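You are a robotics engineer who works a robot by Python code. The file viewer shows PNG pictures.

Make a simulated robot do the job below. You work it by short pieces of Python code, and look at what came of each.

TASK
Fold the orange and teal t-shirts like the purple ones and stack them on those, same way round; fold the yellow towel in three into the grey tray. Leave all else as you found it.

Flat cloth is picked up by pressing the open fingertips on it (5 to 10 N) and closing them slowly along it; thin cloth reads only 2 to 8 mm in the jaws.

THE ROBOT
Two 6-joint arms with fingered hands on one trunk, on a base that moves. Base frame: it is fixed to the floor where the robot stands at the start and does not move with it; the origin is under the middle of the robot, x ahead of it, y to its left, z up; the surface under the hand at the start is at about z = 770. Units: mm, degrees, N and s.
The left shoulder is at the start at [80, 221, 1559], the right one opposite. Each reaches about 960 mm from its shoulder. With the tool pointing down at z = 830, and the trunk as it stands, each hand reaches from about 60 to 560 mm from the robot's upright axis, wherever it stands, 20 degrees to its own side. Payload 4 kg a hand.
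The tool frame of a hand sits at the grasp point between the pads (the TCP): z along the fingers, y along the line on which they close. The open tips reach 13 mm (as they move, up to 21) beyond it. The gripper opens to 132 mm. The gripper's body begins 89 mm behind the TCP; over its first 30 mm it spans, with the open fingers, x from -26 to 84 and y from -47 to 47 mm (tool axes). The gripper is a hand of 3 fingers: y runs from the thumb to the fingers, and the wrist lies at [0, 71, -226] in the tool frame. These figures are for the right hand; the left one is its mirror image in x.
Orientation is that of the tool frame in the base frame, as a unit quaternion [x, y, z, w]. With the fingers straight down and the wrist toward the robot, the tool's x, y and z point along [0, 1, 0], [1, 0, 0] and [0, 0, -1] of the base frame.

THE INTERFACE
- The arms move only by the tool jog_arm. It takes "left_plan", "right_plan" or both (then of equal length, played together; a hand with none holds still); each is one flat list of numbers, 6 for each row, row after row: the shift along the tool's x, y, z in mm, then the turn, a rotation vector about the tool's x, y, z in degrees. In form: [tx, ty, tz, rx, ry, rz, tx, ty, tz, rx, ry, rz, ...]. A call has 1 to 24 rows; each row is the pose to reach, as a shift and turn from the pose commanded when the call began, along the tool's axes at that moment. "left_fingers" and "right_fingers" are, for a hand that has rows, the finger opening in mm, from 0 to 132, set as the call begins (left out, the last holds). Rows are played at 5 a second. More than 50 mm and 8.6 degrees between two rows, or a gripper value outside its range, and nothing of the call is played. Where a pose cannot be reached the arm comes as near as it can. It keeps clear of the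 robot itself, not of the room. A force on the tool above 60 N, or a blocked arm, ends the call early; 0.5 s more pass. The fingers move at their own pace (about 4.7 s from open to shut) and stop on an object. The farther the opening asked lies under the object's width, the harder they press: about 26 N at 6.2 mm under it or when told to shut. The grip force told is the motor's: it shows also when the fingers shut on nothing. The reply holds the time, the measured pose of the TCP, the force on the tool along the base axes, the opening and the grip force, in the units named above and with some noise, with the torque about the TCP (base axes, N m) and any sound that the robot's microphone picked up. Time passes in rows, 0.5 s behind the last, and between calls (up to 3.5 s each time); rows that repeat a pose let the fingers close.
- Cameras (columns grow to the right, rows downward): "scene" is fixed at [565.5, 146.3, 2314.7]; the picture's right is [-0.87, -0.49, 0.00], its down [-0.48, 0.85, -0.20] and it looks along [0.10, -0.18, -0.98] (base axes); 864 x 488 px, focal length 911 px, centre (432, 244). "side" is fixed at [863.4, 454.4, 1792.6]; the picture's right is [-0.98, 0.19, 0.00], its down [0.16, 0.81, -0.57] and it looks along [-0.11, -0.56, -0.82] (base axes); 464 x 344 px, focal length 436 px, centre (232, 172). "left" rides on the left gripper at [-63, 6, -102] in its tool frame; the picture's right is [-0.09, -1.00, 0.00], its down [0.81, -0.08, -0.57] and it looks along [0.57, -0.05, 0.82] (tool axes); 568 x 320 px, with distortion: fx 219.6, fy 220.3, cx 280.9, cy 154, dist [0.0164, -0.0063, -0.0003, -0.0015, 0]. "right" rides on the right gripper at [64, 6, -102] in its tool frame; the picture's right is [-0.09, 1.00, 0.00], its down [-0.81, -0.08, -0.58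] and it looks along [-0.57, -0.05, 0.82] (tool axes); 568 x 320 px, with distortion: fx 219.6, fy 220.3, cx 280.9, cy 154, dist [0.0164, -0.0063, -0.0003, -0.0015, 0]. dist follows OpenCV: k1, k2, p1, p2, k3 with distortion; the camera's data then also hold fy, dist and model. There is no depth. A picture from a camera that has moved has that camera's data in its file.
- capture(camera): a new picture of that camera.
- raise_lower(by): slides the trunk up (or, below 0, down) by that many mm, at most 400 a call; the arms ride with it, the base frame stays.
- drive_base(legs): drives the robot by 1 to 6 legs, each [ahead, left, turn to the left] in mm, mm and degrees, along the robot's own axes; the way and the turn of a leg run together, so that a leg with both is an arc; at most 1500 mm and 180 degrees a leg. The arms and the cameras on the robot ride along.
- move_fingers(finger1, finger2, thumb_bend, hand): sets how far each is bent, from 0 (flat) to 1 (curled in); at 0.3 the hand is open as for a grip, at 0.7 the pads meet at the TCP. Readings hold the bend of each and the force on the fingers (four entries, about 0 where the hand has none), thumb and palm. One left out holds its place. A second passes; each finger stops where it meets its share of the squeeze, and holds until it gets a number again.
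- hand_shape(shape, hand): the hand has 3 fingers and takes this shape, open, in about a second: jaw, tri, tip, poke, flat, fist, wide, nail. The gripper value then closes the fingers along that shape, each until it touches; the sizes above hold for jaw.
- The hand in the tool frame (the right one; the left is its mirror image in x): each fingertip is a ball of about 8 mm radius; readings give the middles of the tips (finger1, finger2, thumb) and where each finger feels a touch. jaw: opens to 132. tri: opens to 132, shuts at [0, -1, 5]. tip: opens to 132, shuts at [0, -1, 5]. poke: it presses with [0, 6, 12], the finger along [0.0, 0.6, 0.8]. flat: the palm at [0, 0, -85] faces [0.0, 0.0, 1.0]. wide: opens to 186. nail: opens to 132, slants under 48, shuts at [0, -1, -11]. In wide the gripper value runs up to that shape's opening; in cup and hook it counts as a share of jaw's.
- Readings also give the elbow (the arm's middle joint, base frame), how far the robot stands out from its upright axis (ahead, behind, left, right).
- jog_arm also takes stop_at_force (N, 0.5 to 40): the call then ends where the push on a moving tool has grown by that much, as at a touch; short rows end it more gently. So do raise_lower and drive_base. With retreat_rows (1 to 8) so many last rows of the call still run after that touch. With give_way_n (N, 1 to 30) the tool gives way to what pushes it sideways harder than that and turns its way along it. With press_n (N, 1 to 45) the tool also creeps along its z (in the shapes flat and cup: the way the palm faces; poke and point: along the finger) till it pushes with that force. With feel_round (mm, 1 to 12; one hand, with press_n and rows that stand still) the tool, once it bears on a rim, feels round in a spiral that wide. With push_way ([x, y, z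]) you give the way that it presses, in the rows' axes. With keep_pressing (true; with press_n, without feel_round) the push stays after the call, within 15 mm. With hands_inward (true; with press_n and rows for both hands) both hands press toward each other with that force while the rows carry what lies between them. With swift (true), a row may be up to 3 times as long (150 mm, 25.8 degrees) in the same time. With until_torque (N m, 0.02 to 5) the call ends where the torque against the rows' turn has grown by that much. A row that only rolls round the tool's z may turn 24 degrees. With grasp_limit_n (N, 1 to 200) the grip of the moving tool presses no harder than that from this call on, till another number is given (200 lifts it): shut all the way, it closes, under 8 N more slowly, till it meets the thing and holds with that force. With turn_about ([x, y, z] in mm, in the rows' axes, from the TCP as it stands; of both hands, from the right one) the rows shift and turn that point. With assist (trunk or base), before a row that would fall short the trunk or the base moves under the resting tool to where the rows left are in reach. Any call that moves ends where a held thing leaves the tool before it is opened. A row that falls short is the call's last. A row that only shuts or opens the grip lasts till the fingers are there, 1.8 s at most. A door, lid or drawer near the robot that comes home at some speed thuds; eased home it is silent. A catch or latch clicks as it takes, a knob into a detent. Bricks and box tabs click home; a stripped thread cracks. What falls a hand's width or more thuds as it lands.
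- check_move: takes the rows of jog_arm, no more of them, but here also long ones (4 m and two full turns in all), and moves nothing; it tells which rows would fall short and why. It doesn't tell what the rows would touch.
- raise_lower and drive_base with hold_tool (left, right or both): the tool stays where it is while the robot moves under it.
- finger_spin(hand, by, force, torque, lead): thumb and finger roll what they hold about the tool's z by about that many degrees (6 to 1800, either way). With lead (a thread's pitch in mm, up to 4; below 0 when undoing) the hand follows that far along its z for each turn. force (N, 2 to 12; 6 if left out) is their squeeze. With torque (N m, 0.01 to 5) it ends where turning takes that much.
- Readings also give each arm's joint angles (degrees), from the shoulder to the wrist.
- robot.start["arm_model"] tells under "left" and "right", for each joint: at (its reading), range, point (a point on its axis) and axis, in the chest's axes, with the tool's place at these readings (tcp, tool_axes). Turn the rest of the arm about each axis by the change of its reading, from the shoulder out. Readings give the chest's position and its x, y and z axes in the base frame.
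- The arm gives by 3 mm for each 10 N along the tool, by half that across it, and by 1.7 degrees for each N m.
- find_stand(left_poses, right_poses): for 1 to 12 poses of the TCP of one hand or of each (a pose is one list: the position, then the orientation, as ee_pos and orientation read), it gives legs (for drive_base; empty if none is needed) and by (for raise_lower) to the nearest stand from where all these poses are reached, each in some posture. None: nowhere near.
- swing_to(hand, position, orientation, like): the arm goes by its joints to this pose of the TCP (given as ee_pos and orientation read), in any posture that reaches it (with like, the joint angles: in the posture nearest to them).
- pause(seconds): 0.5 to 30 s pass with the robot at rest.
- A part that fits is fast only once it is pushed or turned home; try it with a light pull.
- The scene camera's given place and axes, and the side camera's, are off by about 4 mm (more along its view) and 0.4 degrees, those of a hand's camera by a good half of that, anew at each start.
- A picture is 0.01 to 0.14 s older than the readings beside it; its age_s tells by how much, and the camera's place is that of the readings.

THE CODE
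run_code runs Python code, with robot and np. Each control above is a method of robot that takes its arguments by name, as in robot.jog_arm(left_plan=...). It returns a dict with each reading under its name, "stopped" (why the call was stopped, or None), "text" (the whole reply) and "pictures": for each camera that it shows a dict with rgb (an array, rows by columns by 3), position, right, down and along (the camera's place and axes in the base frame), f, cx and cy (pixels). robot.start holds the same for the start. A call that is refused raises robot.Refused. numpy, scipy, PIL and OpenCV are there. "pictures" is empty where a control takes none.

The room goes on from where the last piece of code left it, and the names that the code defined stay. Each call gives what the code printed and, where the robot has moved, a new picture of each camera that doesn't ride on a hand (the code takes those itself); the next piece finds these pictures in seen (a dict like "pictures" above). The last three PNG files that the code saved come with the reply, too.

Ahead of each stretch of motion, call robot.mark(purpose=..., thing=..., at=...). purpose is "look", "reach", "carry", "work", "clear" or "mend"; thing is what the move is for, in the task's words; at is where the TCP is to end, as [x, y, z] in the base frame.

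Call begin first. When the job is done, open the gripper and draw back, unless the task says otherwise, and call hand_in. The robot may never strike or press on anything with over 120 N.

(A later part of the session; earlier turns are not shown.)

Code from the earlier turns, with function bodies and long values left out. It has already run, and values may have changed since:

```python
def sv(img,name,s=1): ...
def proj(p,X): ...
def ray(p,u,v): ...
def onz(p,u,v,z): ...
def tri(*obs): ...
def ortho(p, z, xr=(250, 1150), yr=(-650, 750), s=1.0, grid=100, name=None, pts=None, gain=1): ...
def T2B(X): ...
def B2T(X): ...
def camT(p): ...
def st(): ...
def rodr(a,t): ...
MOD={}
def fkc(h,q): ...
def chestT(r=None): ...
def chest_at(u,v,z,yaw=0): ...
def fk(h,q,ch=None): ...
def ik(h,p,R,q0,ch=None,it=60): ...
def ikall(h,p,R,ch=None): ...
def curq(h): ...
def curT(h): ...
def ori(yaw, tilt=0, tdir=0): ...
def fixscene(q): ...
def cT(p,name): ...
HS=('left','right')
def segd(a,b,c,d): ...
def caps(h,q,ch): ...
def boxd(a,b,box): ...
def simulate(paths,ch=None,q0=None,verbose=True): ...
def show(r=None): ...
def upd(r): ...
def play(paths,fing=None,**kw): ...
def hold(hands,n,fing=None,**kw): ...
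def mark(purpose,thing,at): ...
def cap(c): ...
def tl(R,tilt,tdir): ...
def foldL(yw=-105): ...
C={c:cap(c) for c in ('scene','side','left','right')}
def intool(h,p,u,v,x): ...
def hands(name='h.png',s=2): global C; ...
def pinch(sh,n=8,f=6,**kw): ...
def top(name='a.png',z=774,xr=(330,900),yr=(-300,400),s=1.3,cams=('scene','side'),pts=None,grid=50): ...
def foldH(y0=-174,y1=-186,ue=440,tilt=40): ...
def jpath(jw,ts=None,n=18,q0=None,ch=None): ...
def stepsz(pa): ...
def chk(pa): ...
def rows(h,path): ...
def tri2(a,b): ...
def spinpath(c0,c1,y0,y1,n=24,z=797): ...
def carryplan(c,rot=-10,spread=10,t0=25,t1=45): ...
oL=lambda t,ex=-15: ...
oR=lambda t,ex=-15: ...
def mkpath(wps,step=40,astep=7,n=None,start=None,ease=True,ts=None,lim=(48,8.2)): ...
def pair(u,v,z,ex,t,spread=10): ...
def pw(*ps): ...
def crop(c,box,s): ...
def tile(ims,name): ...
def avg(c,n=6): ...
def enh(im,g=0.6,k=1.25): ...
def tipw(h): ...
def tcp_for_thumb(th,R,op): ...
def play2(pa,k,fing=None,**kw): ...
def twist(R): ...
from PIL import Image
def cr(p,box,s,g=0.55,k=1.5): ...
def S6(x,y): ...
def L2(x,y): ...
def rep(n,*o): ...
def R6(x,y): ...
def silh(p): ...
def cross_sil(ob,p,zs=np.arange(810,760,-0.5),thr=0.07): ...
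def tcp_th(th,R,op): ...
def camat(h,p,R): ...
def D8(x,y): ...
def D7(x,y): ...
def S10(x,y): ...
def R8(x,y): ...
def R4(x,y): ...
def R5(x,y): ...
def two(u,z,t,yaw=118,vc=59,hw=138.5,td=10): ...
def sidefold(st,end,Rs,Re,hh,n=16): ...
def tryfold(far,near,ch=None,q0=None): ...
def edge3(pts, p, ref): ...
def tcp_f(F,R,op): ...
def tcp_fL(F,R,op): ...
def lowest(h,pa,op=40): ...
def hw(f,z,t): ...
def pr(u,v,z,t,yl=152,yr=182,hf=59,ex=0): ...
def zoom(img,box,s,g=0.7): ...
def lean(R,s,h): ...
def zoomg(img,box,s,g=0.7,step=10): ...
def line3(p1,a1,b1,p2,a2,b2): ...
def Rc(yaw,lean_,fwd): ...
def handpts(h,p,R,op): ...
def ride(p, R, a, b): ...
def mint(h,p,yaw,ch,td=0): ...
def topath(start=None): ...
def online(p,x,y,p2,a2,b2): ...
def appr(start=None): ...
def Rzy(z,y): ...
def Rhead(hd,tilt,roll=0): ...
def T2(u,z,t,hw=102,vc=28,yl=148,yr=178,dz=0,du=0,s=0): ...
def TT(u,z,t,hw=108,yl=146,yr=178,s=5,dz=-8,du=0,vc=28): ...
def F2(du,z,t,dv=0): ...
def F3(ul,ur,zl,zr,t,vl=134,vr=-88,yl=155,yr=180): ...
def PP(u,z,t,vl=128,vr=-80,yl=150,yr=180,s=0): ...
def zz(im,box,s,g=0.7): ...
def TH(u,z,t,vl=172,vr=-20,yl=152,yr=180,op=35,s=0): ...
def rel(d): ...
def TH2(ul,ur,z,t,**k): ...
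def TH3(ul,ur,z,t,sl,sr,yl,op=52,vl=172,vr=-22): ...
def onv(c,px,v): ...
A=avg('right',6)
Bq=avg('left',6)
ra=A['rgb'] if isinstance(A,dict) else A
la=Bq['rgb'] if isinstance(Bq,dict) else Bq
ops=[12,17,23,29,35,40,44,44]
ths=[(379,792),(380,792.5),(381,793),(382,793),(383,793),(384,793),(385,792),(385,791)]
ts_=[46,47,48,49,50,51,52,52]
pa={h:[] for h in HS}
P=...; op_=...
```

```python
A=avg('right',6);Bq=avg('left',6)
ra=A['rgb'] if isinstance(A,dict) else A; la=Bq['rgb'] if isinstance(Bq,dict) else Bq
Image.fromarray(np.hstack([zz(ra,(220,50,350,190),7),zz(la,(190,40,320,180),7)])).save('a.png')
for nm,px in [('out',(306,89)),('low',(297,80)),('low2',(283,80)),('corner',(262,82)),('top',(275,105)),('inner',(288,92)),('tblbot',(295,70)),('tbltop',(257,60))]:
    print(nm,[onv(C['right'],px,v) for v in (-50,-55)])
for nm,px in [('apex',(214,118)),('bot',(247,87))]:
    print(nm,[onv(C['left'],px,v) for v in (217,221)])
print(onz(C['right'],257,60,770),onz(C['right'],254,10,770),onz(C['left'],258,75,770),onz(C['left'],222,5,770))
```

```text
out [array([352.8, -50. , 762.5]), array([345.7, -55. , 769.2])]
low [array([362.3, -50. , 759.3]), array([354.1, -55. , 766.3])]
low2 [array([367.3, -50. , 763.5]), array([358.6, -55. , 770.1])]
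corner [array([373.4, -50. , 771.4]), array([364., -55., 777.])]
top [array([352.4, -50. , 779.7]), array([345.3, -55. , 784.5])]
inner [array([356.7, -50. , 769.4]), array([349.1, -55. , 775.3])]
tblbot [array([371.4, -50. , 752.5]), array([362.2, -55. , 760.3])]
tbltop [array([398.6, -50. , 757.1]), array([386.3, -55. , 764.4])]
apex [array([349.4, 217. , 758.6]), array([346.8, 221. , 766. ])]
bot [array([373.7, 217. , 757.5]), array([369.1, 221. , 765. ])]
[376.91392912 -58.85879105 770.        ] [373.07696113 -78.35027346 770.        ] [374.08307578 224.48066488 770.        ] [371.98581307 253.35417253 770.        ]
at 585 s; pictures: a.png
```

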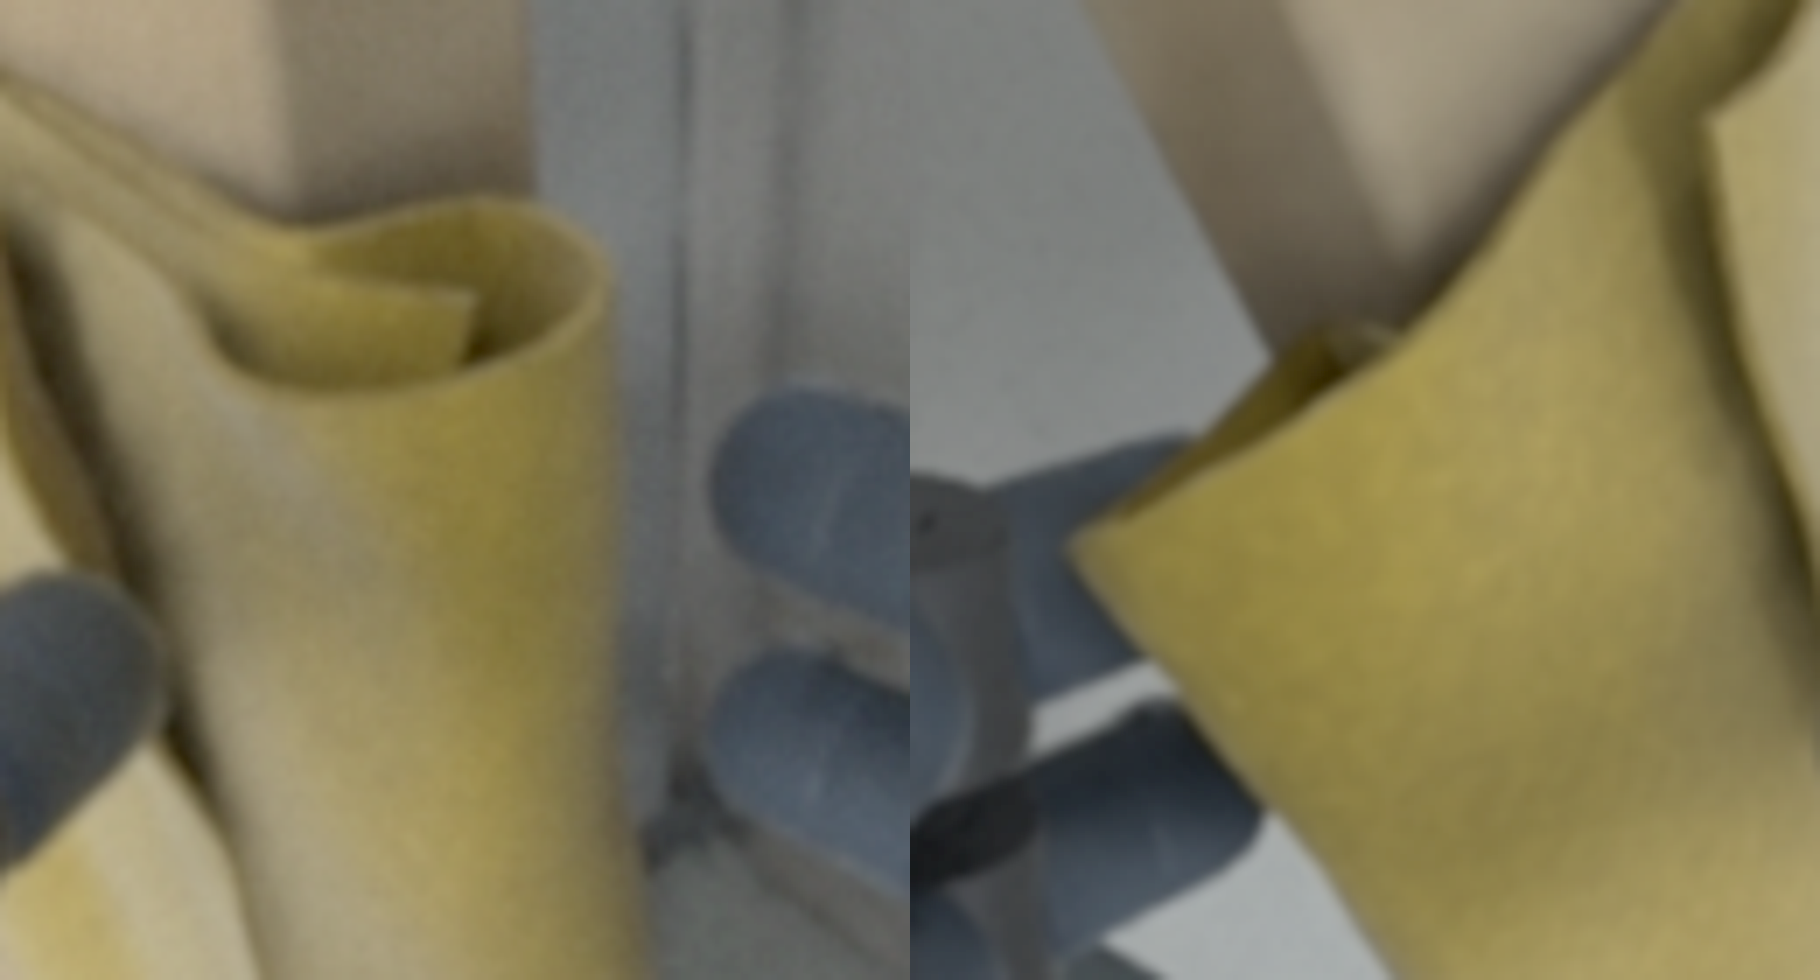

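```python
q_now={h:curq(h) for h in HS}
print({h:MOD[h]['rg'].tolist() for h in HS})
for u0,cz in ((130,1570),(130,1500),(100,1570)):
  ch=chest_at(u0,25,cz,0)
  for yl in (156,170,180):
    for (u_,z_,t_) in ((700,1400,50),(945,1330,45),(835,1195,28)):
        P=PP(u_,z_,t_,vl=88,vr=-112,yl=yl,s=10)
        out=[]
        for h in HS:
            qn,e=ik(h,P[h][0],P[h][1],q_now[h],ch);rg=MOD[h]['rg'];m=np.minimum(qn-rg[:,0],rg[:,1]-qn)
            out.append((round(e,1),round(m.min()),qn.round().astype(int).tolist()))
        print(u0,cz,yl,(u_,z_,t_),out)
```

```text
{'left': [[-107.0, 107.0], [-66.0, 124.0], [2.0, 147.0], [-164.0, 164.0], [-115.0, 115.0], [-172.0, 172.0]], 'right': [[-107.0, 107.0], [-66.0, 124.0], [2.0, 147.0], [-164.0, 164.0], [-115.0, 115.0], [-172.0, 172.0]]}
130 1570 156 (700, 1400, 50) [(0.0, 6, [-18, 13, 140, 5, -68, 166]), (3.0, 0, [-9, 8, 144, -2, -62, -172])]
130 1570 156 (945, 1330, 45) [(0.2, 17, [-10, 36, 88, 18, -45, 155]), (17.8, 0, [-5, 32, 92, 5, -39, -172])]
130 1570 156 (835, 1195, 28) [(0.2, 9, [-11, 22, 97, 15, -55, 163]), (6.0, 0, [-6, 17, 102, 3, -51, -172])]
130 1570 170 (700, 1400, 50) [(39.8, 0, [-21, 11, 141, -7, -64, 172]), (3.0, 0, [-9, 8, 144, -2, -62, -172])]
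130 1570 170 (945, 1330, 45) [(17.0, 0, [-11, 34, 89, 4, -40, 172]), (17.8, 0, [-5, 32, 92, 5, -39, -172])]
130 1570 170 (835, 1195, 28) [(37.9, 0, [-13, 20, 99, 3, -51, 172]), (6.0, 0, [-6, 17, 102, 3, -51, -172])]
130 1570 180 (700, 1400, 50) [(0.1, 2, [-23, 10, 141, 162, 62, 15]), (3.0, 0, [-9, 8, 144, -2, -62, -172])]
130 1570 180 (945, 1330, 45) [(82.9, 0, [-13, 34, 90, -8, -39, 172]), (17.8, 0, [-5, 32, 92, 5, -39, -172])]
130 1570 180 (835, 1195, 28) [(94.0, 0, [-14, 20, 99, -7, -51, 172]), (6.0, 0, [-6, 17, 102, 3, -51, -172])]
130 1500 156 (700, 1400, 50) [(0.0, 4, [-18, 26, 142, 5, -82, 168]), (4.7, 0, [-9, 21, 146, -1, -77, -172])]
130 1500 156 (945, 1330, 45) [(0.0, 13, [-10, 42, 91, 16, -53, 159]), (14.2, 0, [-5, 38, 95, 4, -48, -172])]
130 1500 156 (835, 1195, 28) [(0.0, 6, [-11, 27, 102, 14, -65, 166]), (3.4, 0, [-6, 22, 107, 3, -61, -172])]
130 1500 170 (700, 1400, 50) [(32.8, 0, [-21, 24, 142, -7, -77, 172]), (4.7, 0, [-9, 21, 146, -1, -77, -172])]
130 1500 170 (945, 1330, 45) [(20.4, 0, [-11, 40, 92, 4, -49, 172]), (14.2, 0, [-5, 38, 95, 4, -48, -172])]
130 1500 170 (835, 1195, 28) [(40.1, 0, [-13, 25, 104, 3, -61, 172]), (3.4, 0, [-6, 22, 107, 3, -61, -172])]
130 1500 180 (700, 1400, 50) [(0.5, 0, [-23, 22, 142, 164, 75, 11]), (4.7, 0, [-9, 21, 146, -1, -77, -172])]
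130 1500 180 (945, 1330, 45) [(76.7, 0, [-13, 40, 93, -7, -48, 172]), (14.2, 0, [-5, 38, 95, 4, -48, -172])]
130 1500 180 (835, 1195, 28) [(88.1, 0, [-14, 25, 104, -7, -61, 172]), (3.4, 0, [-6, 22, 107, 3, -61, -172])]
100 1570 156 (700, 1400, 50) [(0.1, 7, [-16, 16, 135, 7, -66, 165]), (4.7, 0, [-8, 11, 139, -1, -60, -172])]
100 1570 156 (945, 1330, 45) [(0.0, 19, [-9, 40, 80, 20, -42, 153]), (20.9, 0, [-5, 36, 85, 5, -36, -172])]
100 1570 156 (835, 1195, 28) [(0.2, 11, [-10, 26, 90, 17, -53, 161]), (8.1, 0, [-5, 22, 95, 4, -49, -172])]
100 1570 170 (700, 1400, 50) [(36.9, 0, [-19, 14, 136, -5, -62, 172]), (4.7, 0, [-8, 11, 139, -1, -60, -172])]
100 1570 170 (945, 1330, 45) [(12.0, 0, [-11, 39, 82, 6, -36, 172]), (20.9, 0, [-5, 36, 85, 5, -36, -172])]
100 1570 170 (835, 1195, 28) [(33.9, 0, [-12, 24, 92, 4, -49, 172]), (8.1, 0, [-5, 22, 95, 4, -49, -172])]
100 1570 180 (700, 1400, 50) [(2.6, 0, [-21, 13, 136, 164, 60, 14]), (4.7, 0, [-8, 11, 139, -1, -60, -172])]
100 1570 180 (945, 1330, 45) [(82.2, 0, [-12, 38, 82, -7, -36, 172]), (20.9, 0, [-5, 36, 85, 5, -36, -172])]
100 1570 180 (835, 1195, 28) [(91.7, 0, [-14, 24, 93, -7, -49, 172]), (8.1, 0, [-5, 22, 95, 4, -49, -172])]
at 585 s; pictures: none, as the robot has not moved
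```

```python
for u0,v0,cz in ((120,25,1575),(120,-15,1575)):
  ch=chest_at(u0,v0,cz,0)
  for h,ys in (('left',(156,165,172)),('right',(170,180,190,200))):
    for y in ys:
      for s_ in (8,15,22):
        out=[]
        for (u_,z_,t_) in ((690,1390,50),(945,1330,45),(835,1195,28)):
            P=PP(u_,z_,t_,vl=88,vr=-112,yl=y,yr=y,s=s_)
            q0=np.array([-10,25,95,15,-50,160.]) if h=='left' else np.array([-10,25,95,-15,-50,-160.])
            qn,e=ik(h,P[h][0],P[h][1],q0,ch);rg=MOD[h]['rg'];m=np.minimum(qn-rg[:,0],rg[:,1]-qn)
            out.append((round(e),round(m.min()),int(m.argmin()),round(qn[5])))
        print(v0,h,y,s_,out)
```

```text
25 left 156 8 [(0, 6, 5, 166), (0, 17, 5, 155), (0, 9, 5, 163)]
25 left 156 15 [(0, 6, 5, 166), (0, 20, 5, 152), (0, 12, 5, 160)]
25 left 156 22 [(0, 6, 5, 166), (0, 24, 5, 148), (0, 14, 5, 158)]
25 left 165 8 [(19, 0, 5, 172), (0, 3, 5, 169), (13, 0, 5, 172)]
25 left 165 15 [(14, 0, 5, 172), (0, 8, 5, 164), (0, 0, 5, 172)]
25 left 165 22 [(10, 0, 5, 172), (0, 13, 5, 159), (0, 4, 5, 168)]
25 left 172 8 [(53, 0, 5, 172), (35, 0, 5, 172), (52, 0, 5, 172)]
25 left 172 15 [(47, 0, 5, 172), (11, 0, 5, 172), (37, 0, 5, 172)]
25 left 172 22 [(39, 0, 5, 172), (0, 4, 5, 168), (21, 0, 5, 172)]
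25 right 170 8 [(0, 4, 2, -159), (0, 15, 5, -157), (0, 14, 5, -158)]
25 right 170 15 [(0, 4, 2, -161), (0, 9, 5, -163), (0, 11, 5, -161)]
25 right 170 22 [(0, 5, 2, -164), (0, 1, 5, -171), (0, 6, 5, -166)]
25 right 180 8 [(0, 0, 5, -172), (12, 0, 5, -172), (3, 0, 5, -172)]
25 right 180 15 [(9, 0, 5, -172), (37, 0, 5, -172), (18, 0, 5, -172)]
25 right 180 22 [(19, 0, 5, -172), (64, 0, 5, -172), (35, 0, 5, -172)]
25 right 190 8 [(49, 0, 5, -172), (77, 0, 5, -172), (58, 0, 5, -172)]
25 right 190 15 [(55, 0, 5, -172), (97, 0, 5, -172), (71, 0, 5, -172)]
25 right 190 22 [(59, 0, 5, -172), (115, 0, 5, -172), (84, 0, 5, -172)]
25 right 200 8 [(93, 0, 5, -172), (133, 0, 5, -172), (109, 0, 5, -172)]
25 right 200 15 [(92, 0, 5, -172), (145, 0, 5, -172), (117, 0, 5, -172)]
25 right 200 22 [(91, 0, 5, -172), (157, 0, 5, -172), (125, 0, 5, -172)]
-15 left 156 8 [(0, 5, 2, 162), (0, 21, 5, 151), (0, 14, 5, 158)]
-15 left 156 15 [(0, 6, 2, 162), (0, 24, 5, 148), (0, 16, 5, 156)]
-15 left 156 22 [(0, 8, 2, 163), (0, 27, 5, 145), (0, 18, 5, 154)]
-15 left 165 8 [(3, 0, 5, 172), (0, 8, 5, 164), (0, 2, 5, 170)]
-15 left 165 15 [(0, 0, 5, 172), (0, 13, 5, 159), (0, 5, 5, 167)]
-15 left 165 22 [(0, 1, 5, 171), (0, 17, 5, 155), (0, 8, 5, 164)]
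-15 left 172 8 [(36, 0, 5, 172), (14, 0, 5, 172), (31, 0, 5, 172)]
-15 left 172 15 [(30, 0, 5, 172), (0, 2, 5, 170), (17, 0, 5, 172)]
-15 left 172 22 [(22, 0, 5, 172), (0, 8, 5, 164), (2, 0, 5, 172)]
-15 right 170 8 [(0, 6, 2, -154), (0, 21, 5, -151), (0, 20, 5, -152)]
-15 right 170 15 [(0, 5, 2, -155), (0, 15, 5, -157), (0, 17, 5, -155)]
-15 right 170 22 [(0, 5, 2, -158), (0, 7, 5, -165), (0, 12, 5, -160)]
-15 right 180 8 [(0, 5, 5, -167), (0, 3, 5, -169), (0, 5, 5, -167)]
-15 right 180 15 [(0, 3, 5, -169), (15, 0, 5, -172), (0, 1, 5, -171)]
-15 right 180 22 [(0, 0, 5, -172), (43, 0, 5, -172), (14, 0, 5, -172)]
-15 right 190 8 [(32, 0, 5, -172), (57, 0, 5, -172), (38, 0, 5, -172)]
-15 right 190 15 [(38, 0, 5, -172), (79, 0, 5, -172), (52, 0, 5, -172)]
-15 right 190 22 [(44, 0, 5, -172), (100, 0, 5, -172), (67, 0, 5, -172)]
-15 right 200 8 [(78, 0, 5, -172), (116, 0, 5, -172), (91, 0, 5, -172)]
-15 right 200 15 [(80, 0, 5, -172), (131, 0, 5, -172), (101, 0, 5, -172)]
-15 right 200 22 [(80, 0, 5, -172), (144, 0, 5, -172), (110, 0, 5, -172)]
at 585 s; pictures: none, as the robot has not moved
```

```python
def FP(ul,zl,ur,zr,t,op,yl=156,yr=174,sl=12,sr=8,vl=199,vr=-15):
    o={}
    for h,u,v,z,y,s in (('left',ul,vl,zl,yl,sl),('right',ur,vr,zr,yr,sr)):
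        R=lean(ori(y,t,0),s,h);o[h]=(np.array([u,v,z],float)-R@np.array([0,op/2+7.8,5.3]),R)
    return o
pa=mkpath(pw(FP(357,746,362,741,52,44,yr=177),FP(358,756,363,752,52,44,yr=175),FP(357,767,361,765,52,44),FP(359,778,363,778,52,44)),step=7,astep=4)
for i in range(len(pa['left'])):
    print(i,[[handpts(h,*pa[h][i],44)[k][0].astype(int).tolist() for k in ('thumb','f1','f2')] for h in HS])
simulate(pa)
if chk(pa):
    mark('reach','yellow towel',pa['left'][-1][0])
    r=play(pa);show()
    print(tipw('left'),tipw('right'))
    hands();top('a.png',z=778,xr=(300,600),yr=(-150,300),s=2)
```

```text
0 [[[389, 174, 791], [350, 188, 745], [360, 210, 749]], [[391, -17, 790], [356, -28, 741], [353, -5, 743]]]
1 [[[390, 175, 790], [351, 188, 744], [361, 210, 749]], [[397, -18, 789], [361, -27, 740], [359, -4, 743]]]
2 [[[391, 175, 791], [352, 188, 745], [362, 210, 750]], [[399, -19, 790], [363, -27, 741], [362, -3, 744]]]
3 [[[391, 175, 799], [353, 188, 753], [363, 210, 757]], [[399, -20, 798], [364, -27, 749], [362, -3, 753]]]
4 [[[391, 175, 804], [353, 188, 758], [363, 210, 763]], [[399, -21, 805], [363, -27, 755], [362, -3, 759]]]
5 [[[390, 175, 810], [352, 188, 764], [362, 210, 768]], [[397, -21, 811], [362, -27, 762], [360, -3, 766]]]
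6 [[[391, 175, 815], [352, 188, 769], [362, 210, 774]], [[398, -21, 818], [362, -27, 768], [361, -3, 772]]]
7 [[[392, 175, 820], [353, 188, 774], [363, 210, 778]], [[399, -21, 823], [363, -27, 773], [362, -3, 778]]]
8 [[[392, 175, 822], [354, 188, 776], [364, 210, 781]], [[399, -21, 826], [363, -27, 776], [362, -3, 780]]]
 rows 9 ikerr {'left': 0.1, 'right': 0.2} margin {'left': (31, 1, 8), 'right': (42, 1, 6)} jump {'left': 2, 'right': 2} clear {} qend {'left': [7, -35, 100, 121, -37, 41], 'right': [-57, -24, 91, -108, -59, -52]}
every row is in reach
left T [371.9 187.6 802.4] z [ 0.72 -0.19 -0.66] yaw 144 F [-0.9  0.5  0.1] gap 42.8 grip 0.0 ff [0.0, 0.0, 0.0, 0.0, 0.0, 0.0] tips [[-12.2, 29.3, 5.9], [11.7, 30.5, 5.0], [0.6, -30.5, 4.1]] q [7, -35, 100, 122, -38, 39]
right T [376.6 -19.5 803.7] z [ 0.79  0.14 -0.6 ] yaw 171 F [ 1.1  1.3 -3.3] gap 43.5 grip 0.1 ff [0.0, 0.1, 0.0, 0.1, 0.0, 0.0] tips [[12.0, 30.2, 5.1], [-11.9, 29.9, 5.7], [-0.4, -31.2, 3.7]] q [-58, -24, 92, -107, -60, -52]
t 587.6 chest [ -18.   25. 1410.] head 0.10000000000000142 stopped None
[[364.7 209.3 779.6]
 [353.7 188.6 774.8]
 [391.6 173.9 821.6]] [[362.6 -27.6 775. ]
 [362.   -4.  778.9]
 [398.7 -21.7 825.9]]
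at 588 s; pictures: scene, side, h.png, a.png
```

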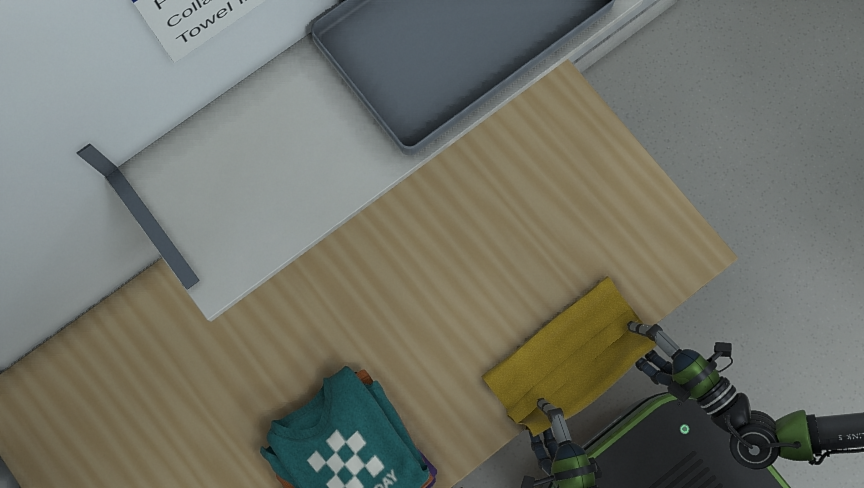

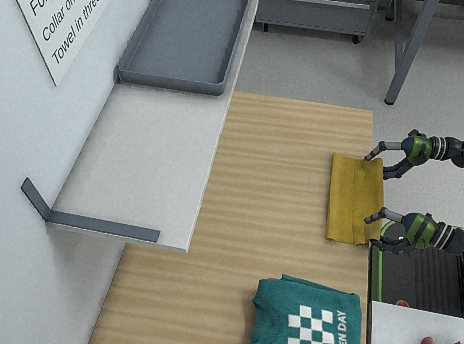

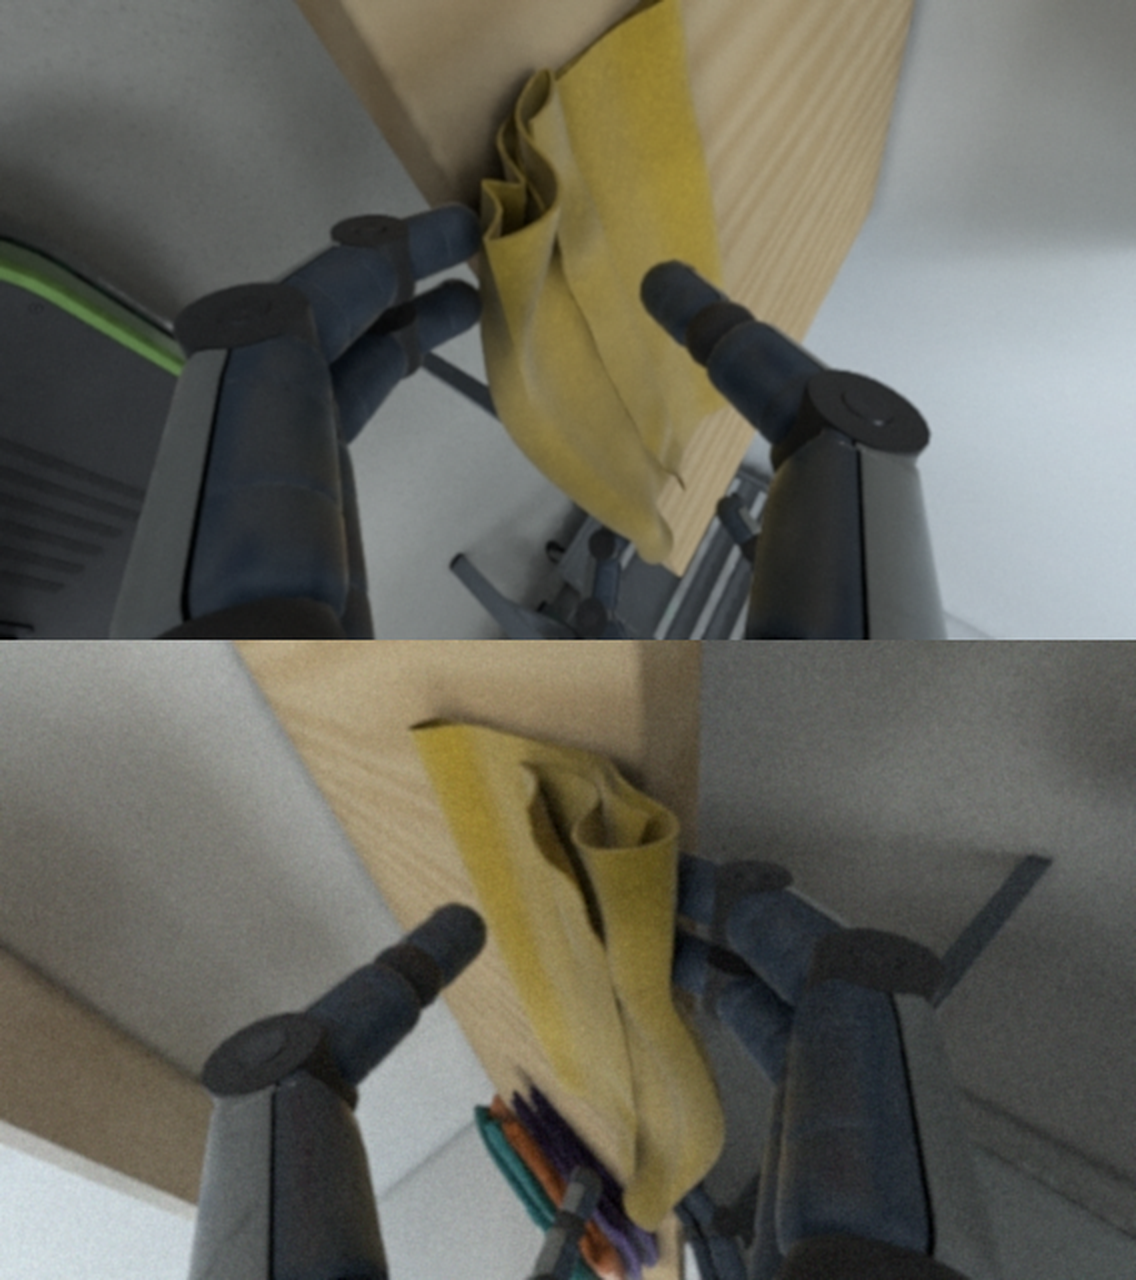

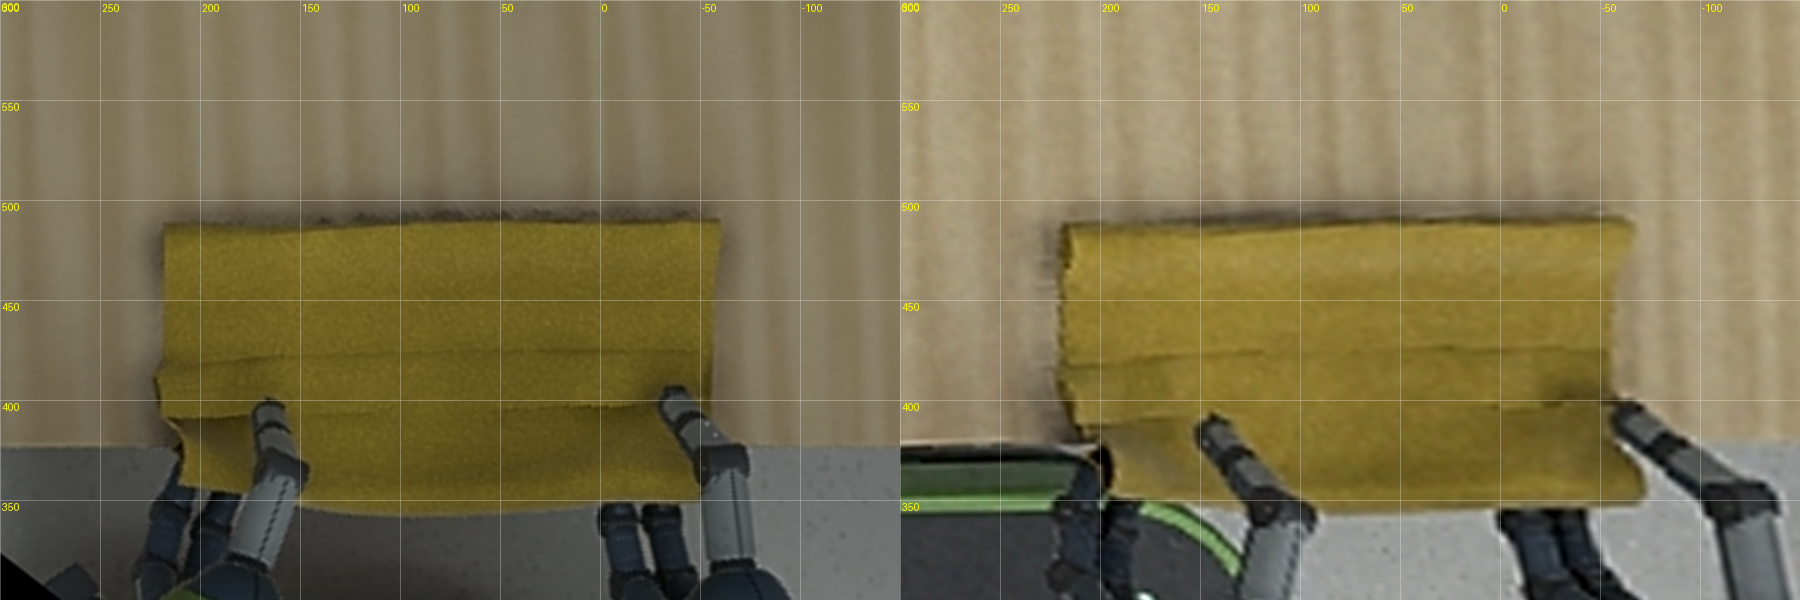

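```python
A=avg('right',6);Bq=avg('left',6)
ra=A['rgb'] if isinstance(A,dict) else A; la=Bq['rgb'] if isinstance(Bq,dict) else Bq
Image.fromarray(np.hstack([zz(ra,(240,50,370,190),7),zz(la,(200,20,330,160),7)])).save('a.png')
for nm,px in [('out',(338,93)),('top',(289,98)),('top2',(305,105)),('inner',(322,100)),('inner2',(322,92)),('corner',(303,62))]:
    print(nm,[onv(C['right'],px,v) for v in (-50,-54)])
for nm,px in [('apex',(245,119)),('top',(278,100)),('inner',(262,113)),('b1',(248,100)),('b2',(241,91)),('b3',(260,92)),('b4',(250,70))]:
    print(nm,[onv(C['left'],px,v) for v in (212,217)])
```

```text
out [array([349.2, -50. , 789.6]), array([344.5, -54. , 794.9])]
top [array([363.7, -50. , 803. ]), array([357.8, -54. , 807.2])]
top2 [array([354., -50., 803.]), array([349. , -54. , 807.2])]
inner [array([350.9, -50. , 796.8]), array([346.1, -54. , 801.5])]
inner2 [array([355.2, -50. , 792.3]), array([350. , -54. , 797.4])]
corner [array([385.3, -50. , 774.6]), array([377.5, -54. , 781.3])]
apex [array([362.5, 212. , 798.8]), array([358.7, 217. , 806.1])]
top [array([378.6, 212. , 806.5]), array([373.4, 217. , 813.1])]
inner [array([368.5, 212. , 804.8]), array([364.2, 217. , 811.5])]
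b1 [array([374.6, 212. , 788.7]), array([369.7, 217. , 796.9])]
b2 [array([380.2, 212. , 777.1]), array([374.8, 217. , 786.4])]
b3 [array([381.9, 212. , 790.9]), array([376.4, 217. , 799. ])]
b4 [array([399.9, 212. , 765.2]), array([392.7, 217. , 775.5])]
at 588 s; pictures: a.png
```

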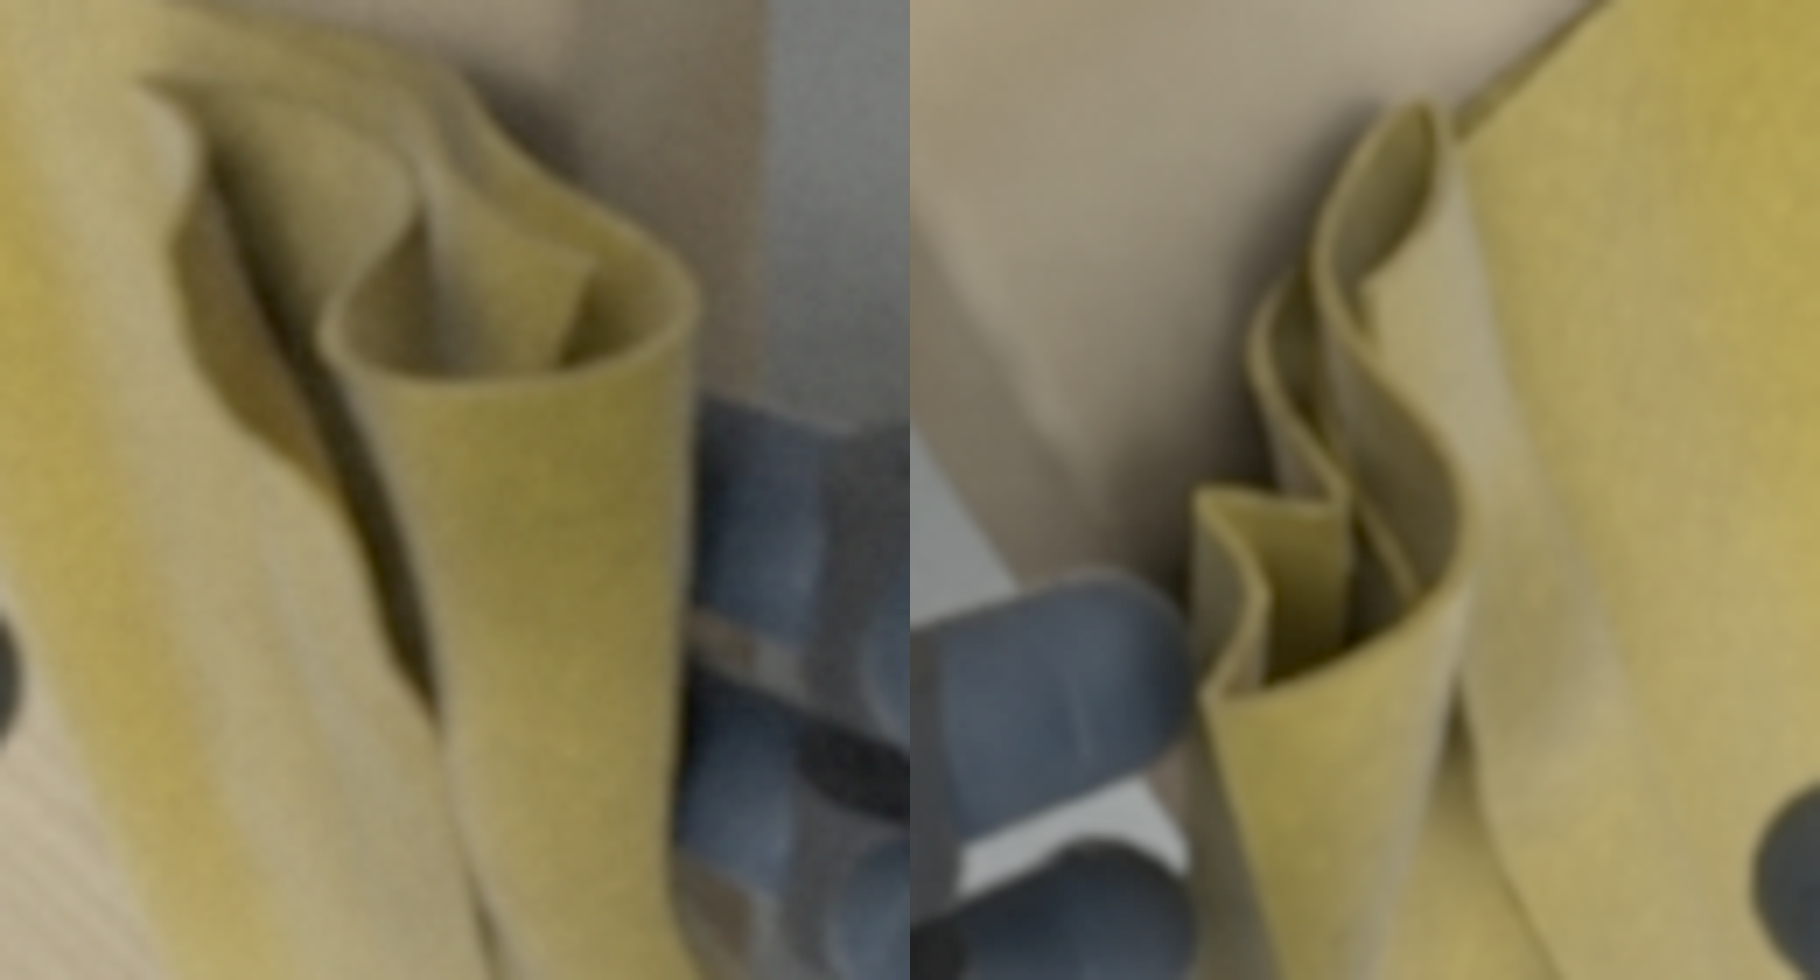

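```python
ops=[35,29,23,18,13,8,6,6,6,6]
pa={h:[] for h in HS}
for i,op_ in enumerate(ops):
    k=min(1,(i+1)/7)
    P=FP(359,778+3*k,362.5,777.5+2*k,52+3*k,op_)
    for h in HS:pa[h].append(P[h])
simulate(pa)
if chk(pa):
    mark('reach','yellow towel',pa['left'][-1][0])
    r=play(pa,fing={'left':0,'right':0});show()
    print(tipw('left'),tipw('right'))
    hands();top('a.png',z=778,xr=(300,600),yr=(-150,300),s=2)
```

```text
rows 10 ikerr {'left': 0.1, 'right': 0.1} margin {'left': (31, 1, 0), 'right': (42, 1, 0)} jump {'left': 1, 'right': 1} clear {} qend {'left': [13, -35, 96, 123, -45, 35], 'right': [-62, -23, 85, -110, -67, -47]}
left hand would fall short: row 6, 7, 8, 9, 10 (row 6: the arm would meet the robot's body; short by 5.0 mm and 1.0 degrees; the last pose is in reach with the trunk moved by 100.0 mm; with assist the robot looks for a place from which the rows are in reach)
at 588 s; pictures: scene, side
```

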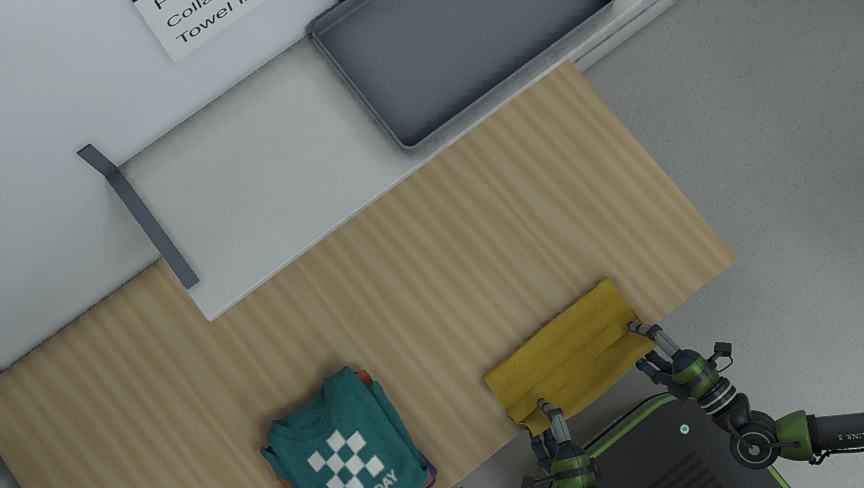

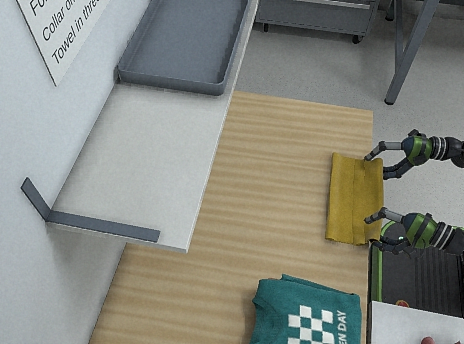

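```python
for dt in (0,-2,-4):
    pa={h:[] for h in HS}
    for i,op_ in enumerate(ops):
        k=min(1,(i+1)/7)
        pa['left'].append(FP(359,778+3*k,362.5,777.5+2*k,52+dt*k,op_)['left'])
        pa['right'].append(FP(359,778+3*k,362.5,777.5+2*k,52,op_)['right'])
    ok=chk(pa)
    if ok:break
print(dt,ok)
if ok:
    mark('reach','yellow towel',pa['left'][-1][0])
    r=play(pa,fing={'left':0,'right':0});show()
    print(tipw('left'),tipw('right'))
    hands();top('a.png',z=778,xr=(300,600),yr=(-150,300),s=2)
```

```text
left hand would fall short: row 6, 7, 8, 9, 10 (row 6: the arm would meet the robot's body; short by 4.0 mm and 0.0 degrees; the last pose is in reach with the trunk moved by 50.0 mm; with assist the robot looks for a place from which the rows are in reach)
left hand would fall short: row 7, 8, 9, 10 (row 7: the arm would meet the robot's body; short by 3.0 mm and 1.0 degrees; the last pose is in reach with the trunk moved by 50.0 mm; with assist the robot looks for a place from which the rows are in reach)
every row is in reach
-4 True
left T [363.4 194.7 793.4] z [ 0.68 -0.19 -0.71] yaw 146 F [-1.   0.6  0.6] gap 0.0 grip 26.4 ff [0.1, 0.0, 0.0, 0.1, 0.0, 0.0] tips [[-12.0, 7.1, 7.2], [12.1, 7.0, 6.1], [0.4, -8.9, 5.9]] q [11, -35, 100, 113, -39, 48]
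right T [365.5 -16.7 791.5] z [ 0.79  0.14 -0.6 ] yaw 170 F [ 1.   1.4 -2.6] gap 0.0 grip 25.5 ff [0.1, 0.0, 0.0, 0.0, 0.0, 0.0] tips [[13.1, 5.2, 5.3], [-11.5, 5.4, 5.5], [-0.7, -8.9, 5.2]] q [-62, -24, 88, -106, -65, -50]
t 590.2 chest [ -18.   25. 1410.] head 0.10000000000000142 stopped None
[[369.1 206.9 785.3]
 [358.3 185.5 782.3]
 [372.6 189.6 795.3]] [[367.  -28.3 782. ]
 [366.   -4.  786. ]
 [375.  -16.3 795.5]]
at 590 s; pictures: scene, side, h.png, a.png
```

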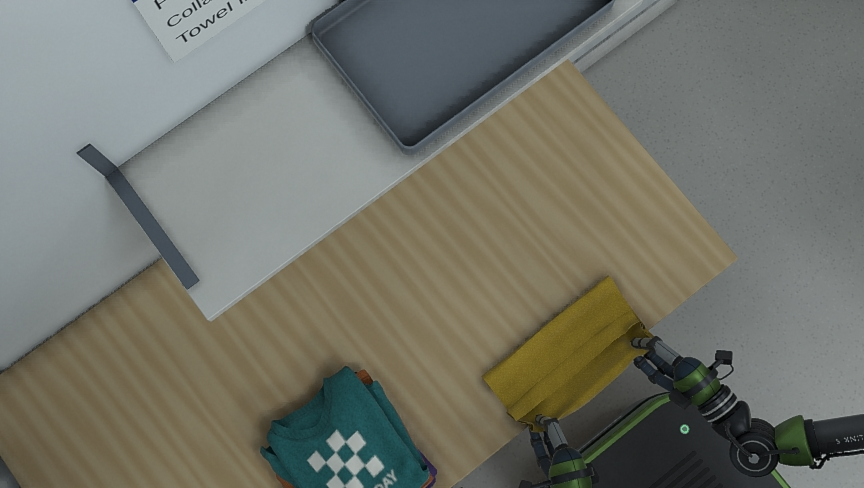

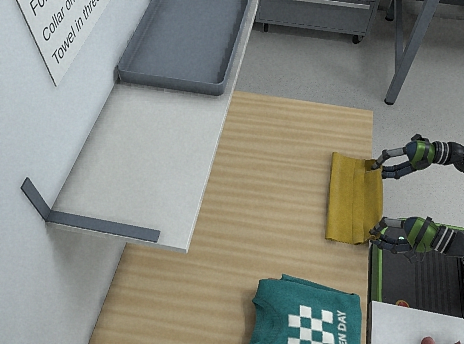

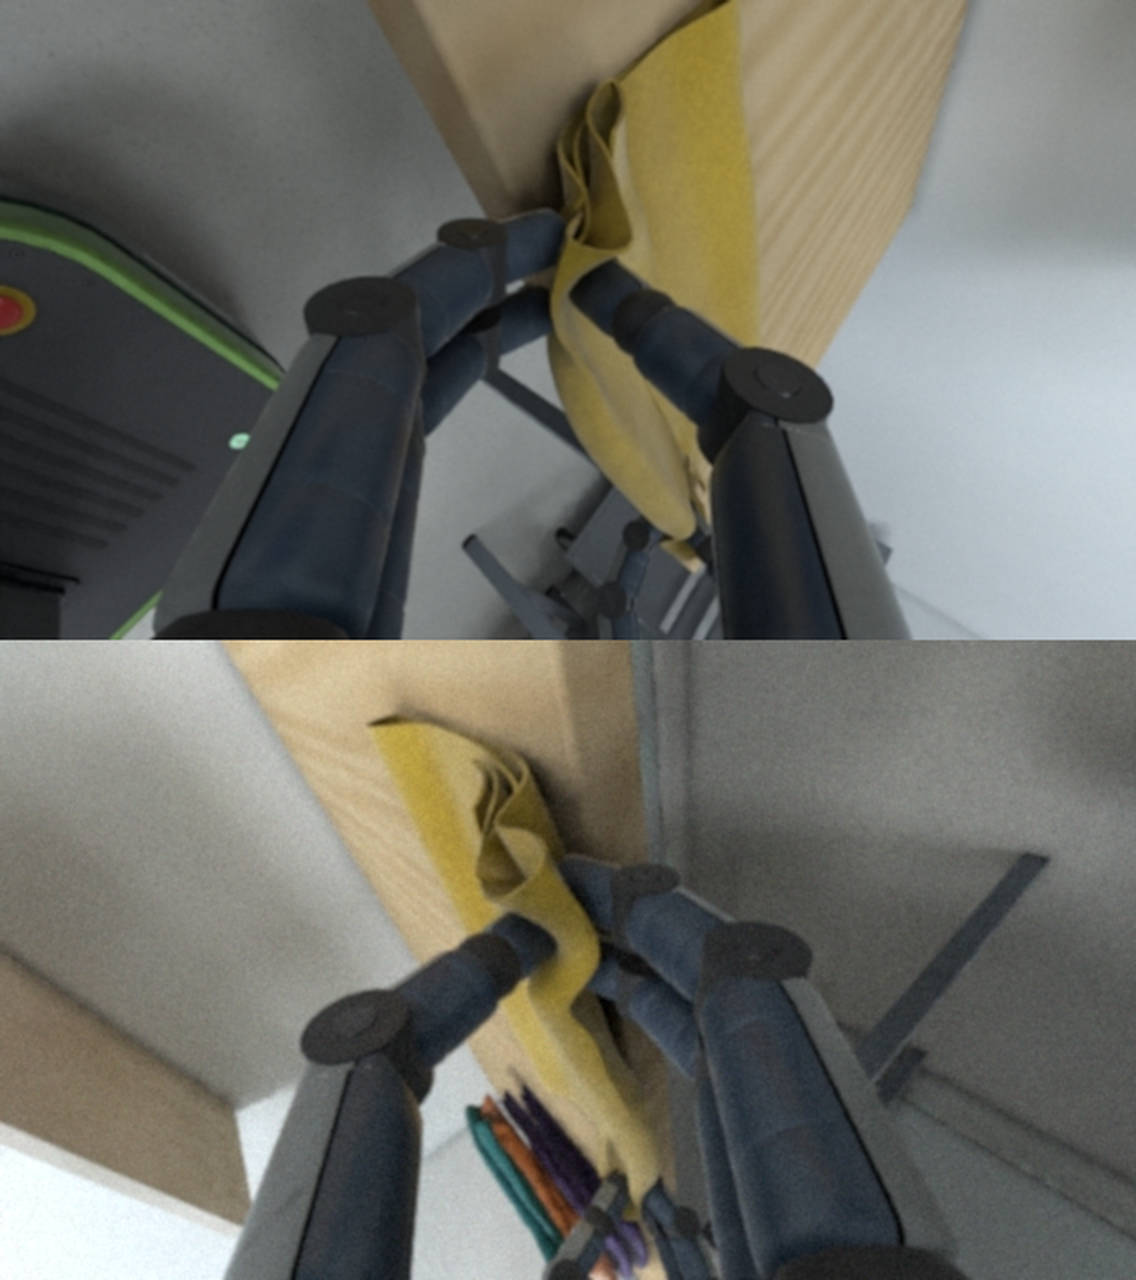

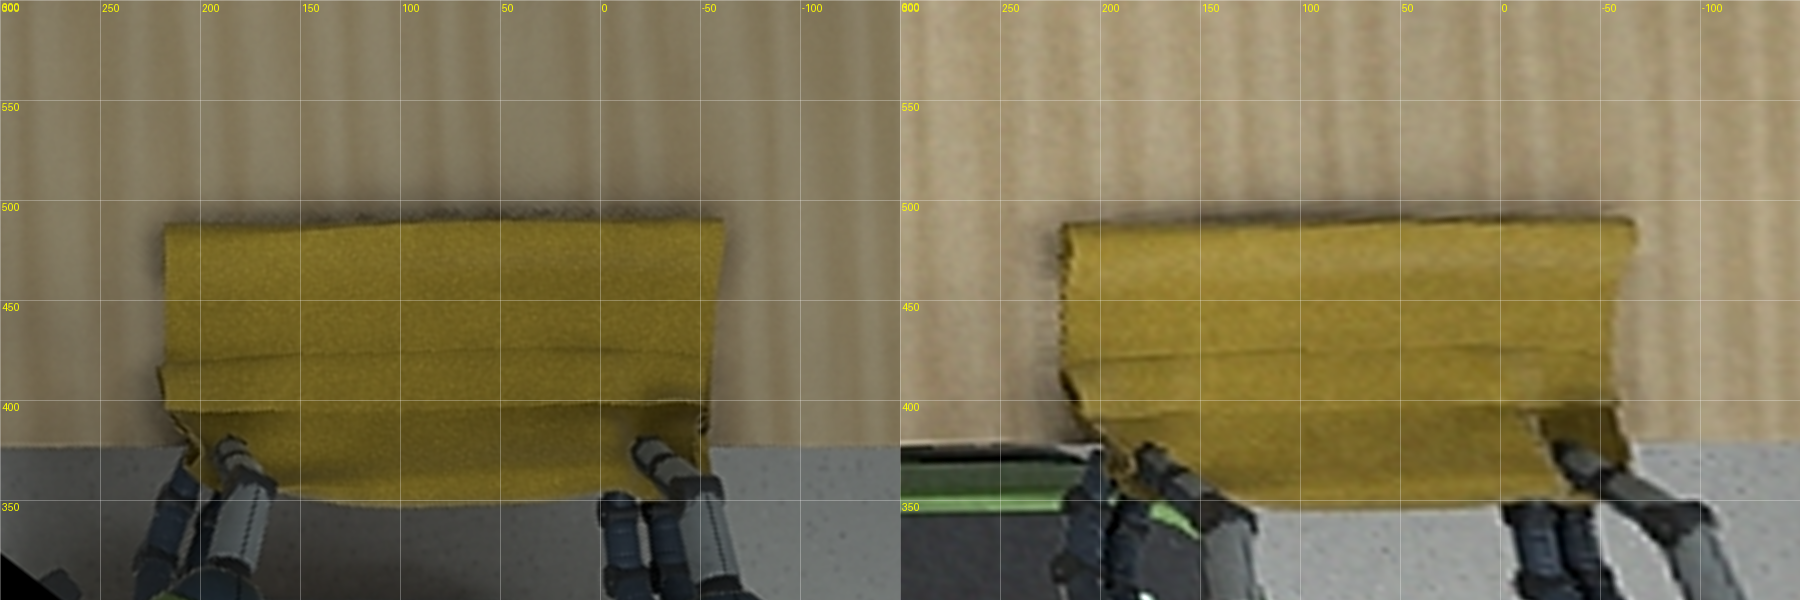

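```python
def GP(u,z,t,v=89,sp=212,yl=156,yr=172,sl=12,sr=6):
    return {'left':(np.array([u,v+sp/2,z],float),lean(ori(yl,t,0),sl,'left')),'right':(np.array([u,v-sp/2,z],float),lean(ori(yr,t,0),sr,'right'))}
pa=mkpath(pw(GP(378,825,48,sr=8),GP(415,872,44,sr=9),GP(465,915,40,sr=10),GP(482,950,38,sr=10)),step=18,astep=4)
simulate(pa)
if chk(pa):
    mark('carry','yellow towel',pa['left'][-1][0])
    r=play(pa);show()
    hands()
    Image.fromarray(np.hstack([zz(C['side']['rgb'],(290,110,430,270),5,0.9),zz(C['scene']['rgb'],(450,230,650,390),5,0.8)])).save('a.png')
```

```text
rows 13 ikerr {'left': 0.3, 'right': 0.3} margin {'left': (23, 2, 12), 'right': (28, 2, 12)} jump {'left': 9, 'right': 7} clear {} qend {'left': [5, -19, 124, 45, -42, 130], 'right': [-33, -16, 119, -53, -39, -114]}
every row is in reach
left T [481.8 194.7 949.7] z [ 0.54 -0.19 -0.82] yaw 150 F [-1.1  0.6 -0.3] gap 0.0 grip 25.7 ff [0.0, 0.0, 0.0, 0.0, 0.0, 0.0] tips [[-12.1, 6.3, 6.9], [12.1, 7.0, 6.1], [0.0, -7.7, 4.7]] q [5, -20, 125, 46, -42, 129]
right T [481.5 -16.2 949.4] z [ 0.63  0.17 -0.76] yaw 170 F [ 0.5  1.2 -2.6] gap 0.0 grip 26.4 ff [0.0, 0.0, 0.1, 0.0, 0.0, 0.1] tips [[12.2, 3.6, 5.7], [-11.8, 4.0, 5.6], [-0.8, -6.2, 4.7]] q [-34, -17, 120, -55, -39, -113]
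t 594.2 chest [ -17.   25. 1410.] head 0.10000000000000142 stopped None
at 595 s; pictures: scene, side, h.png, a.png
```

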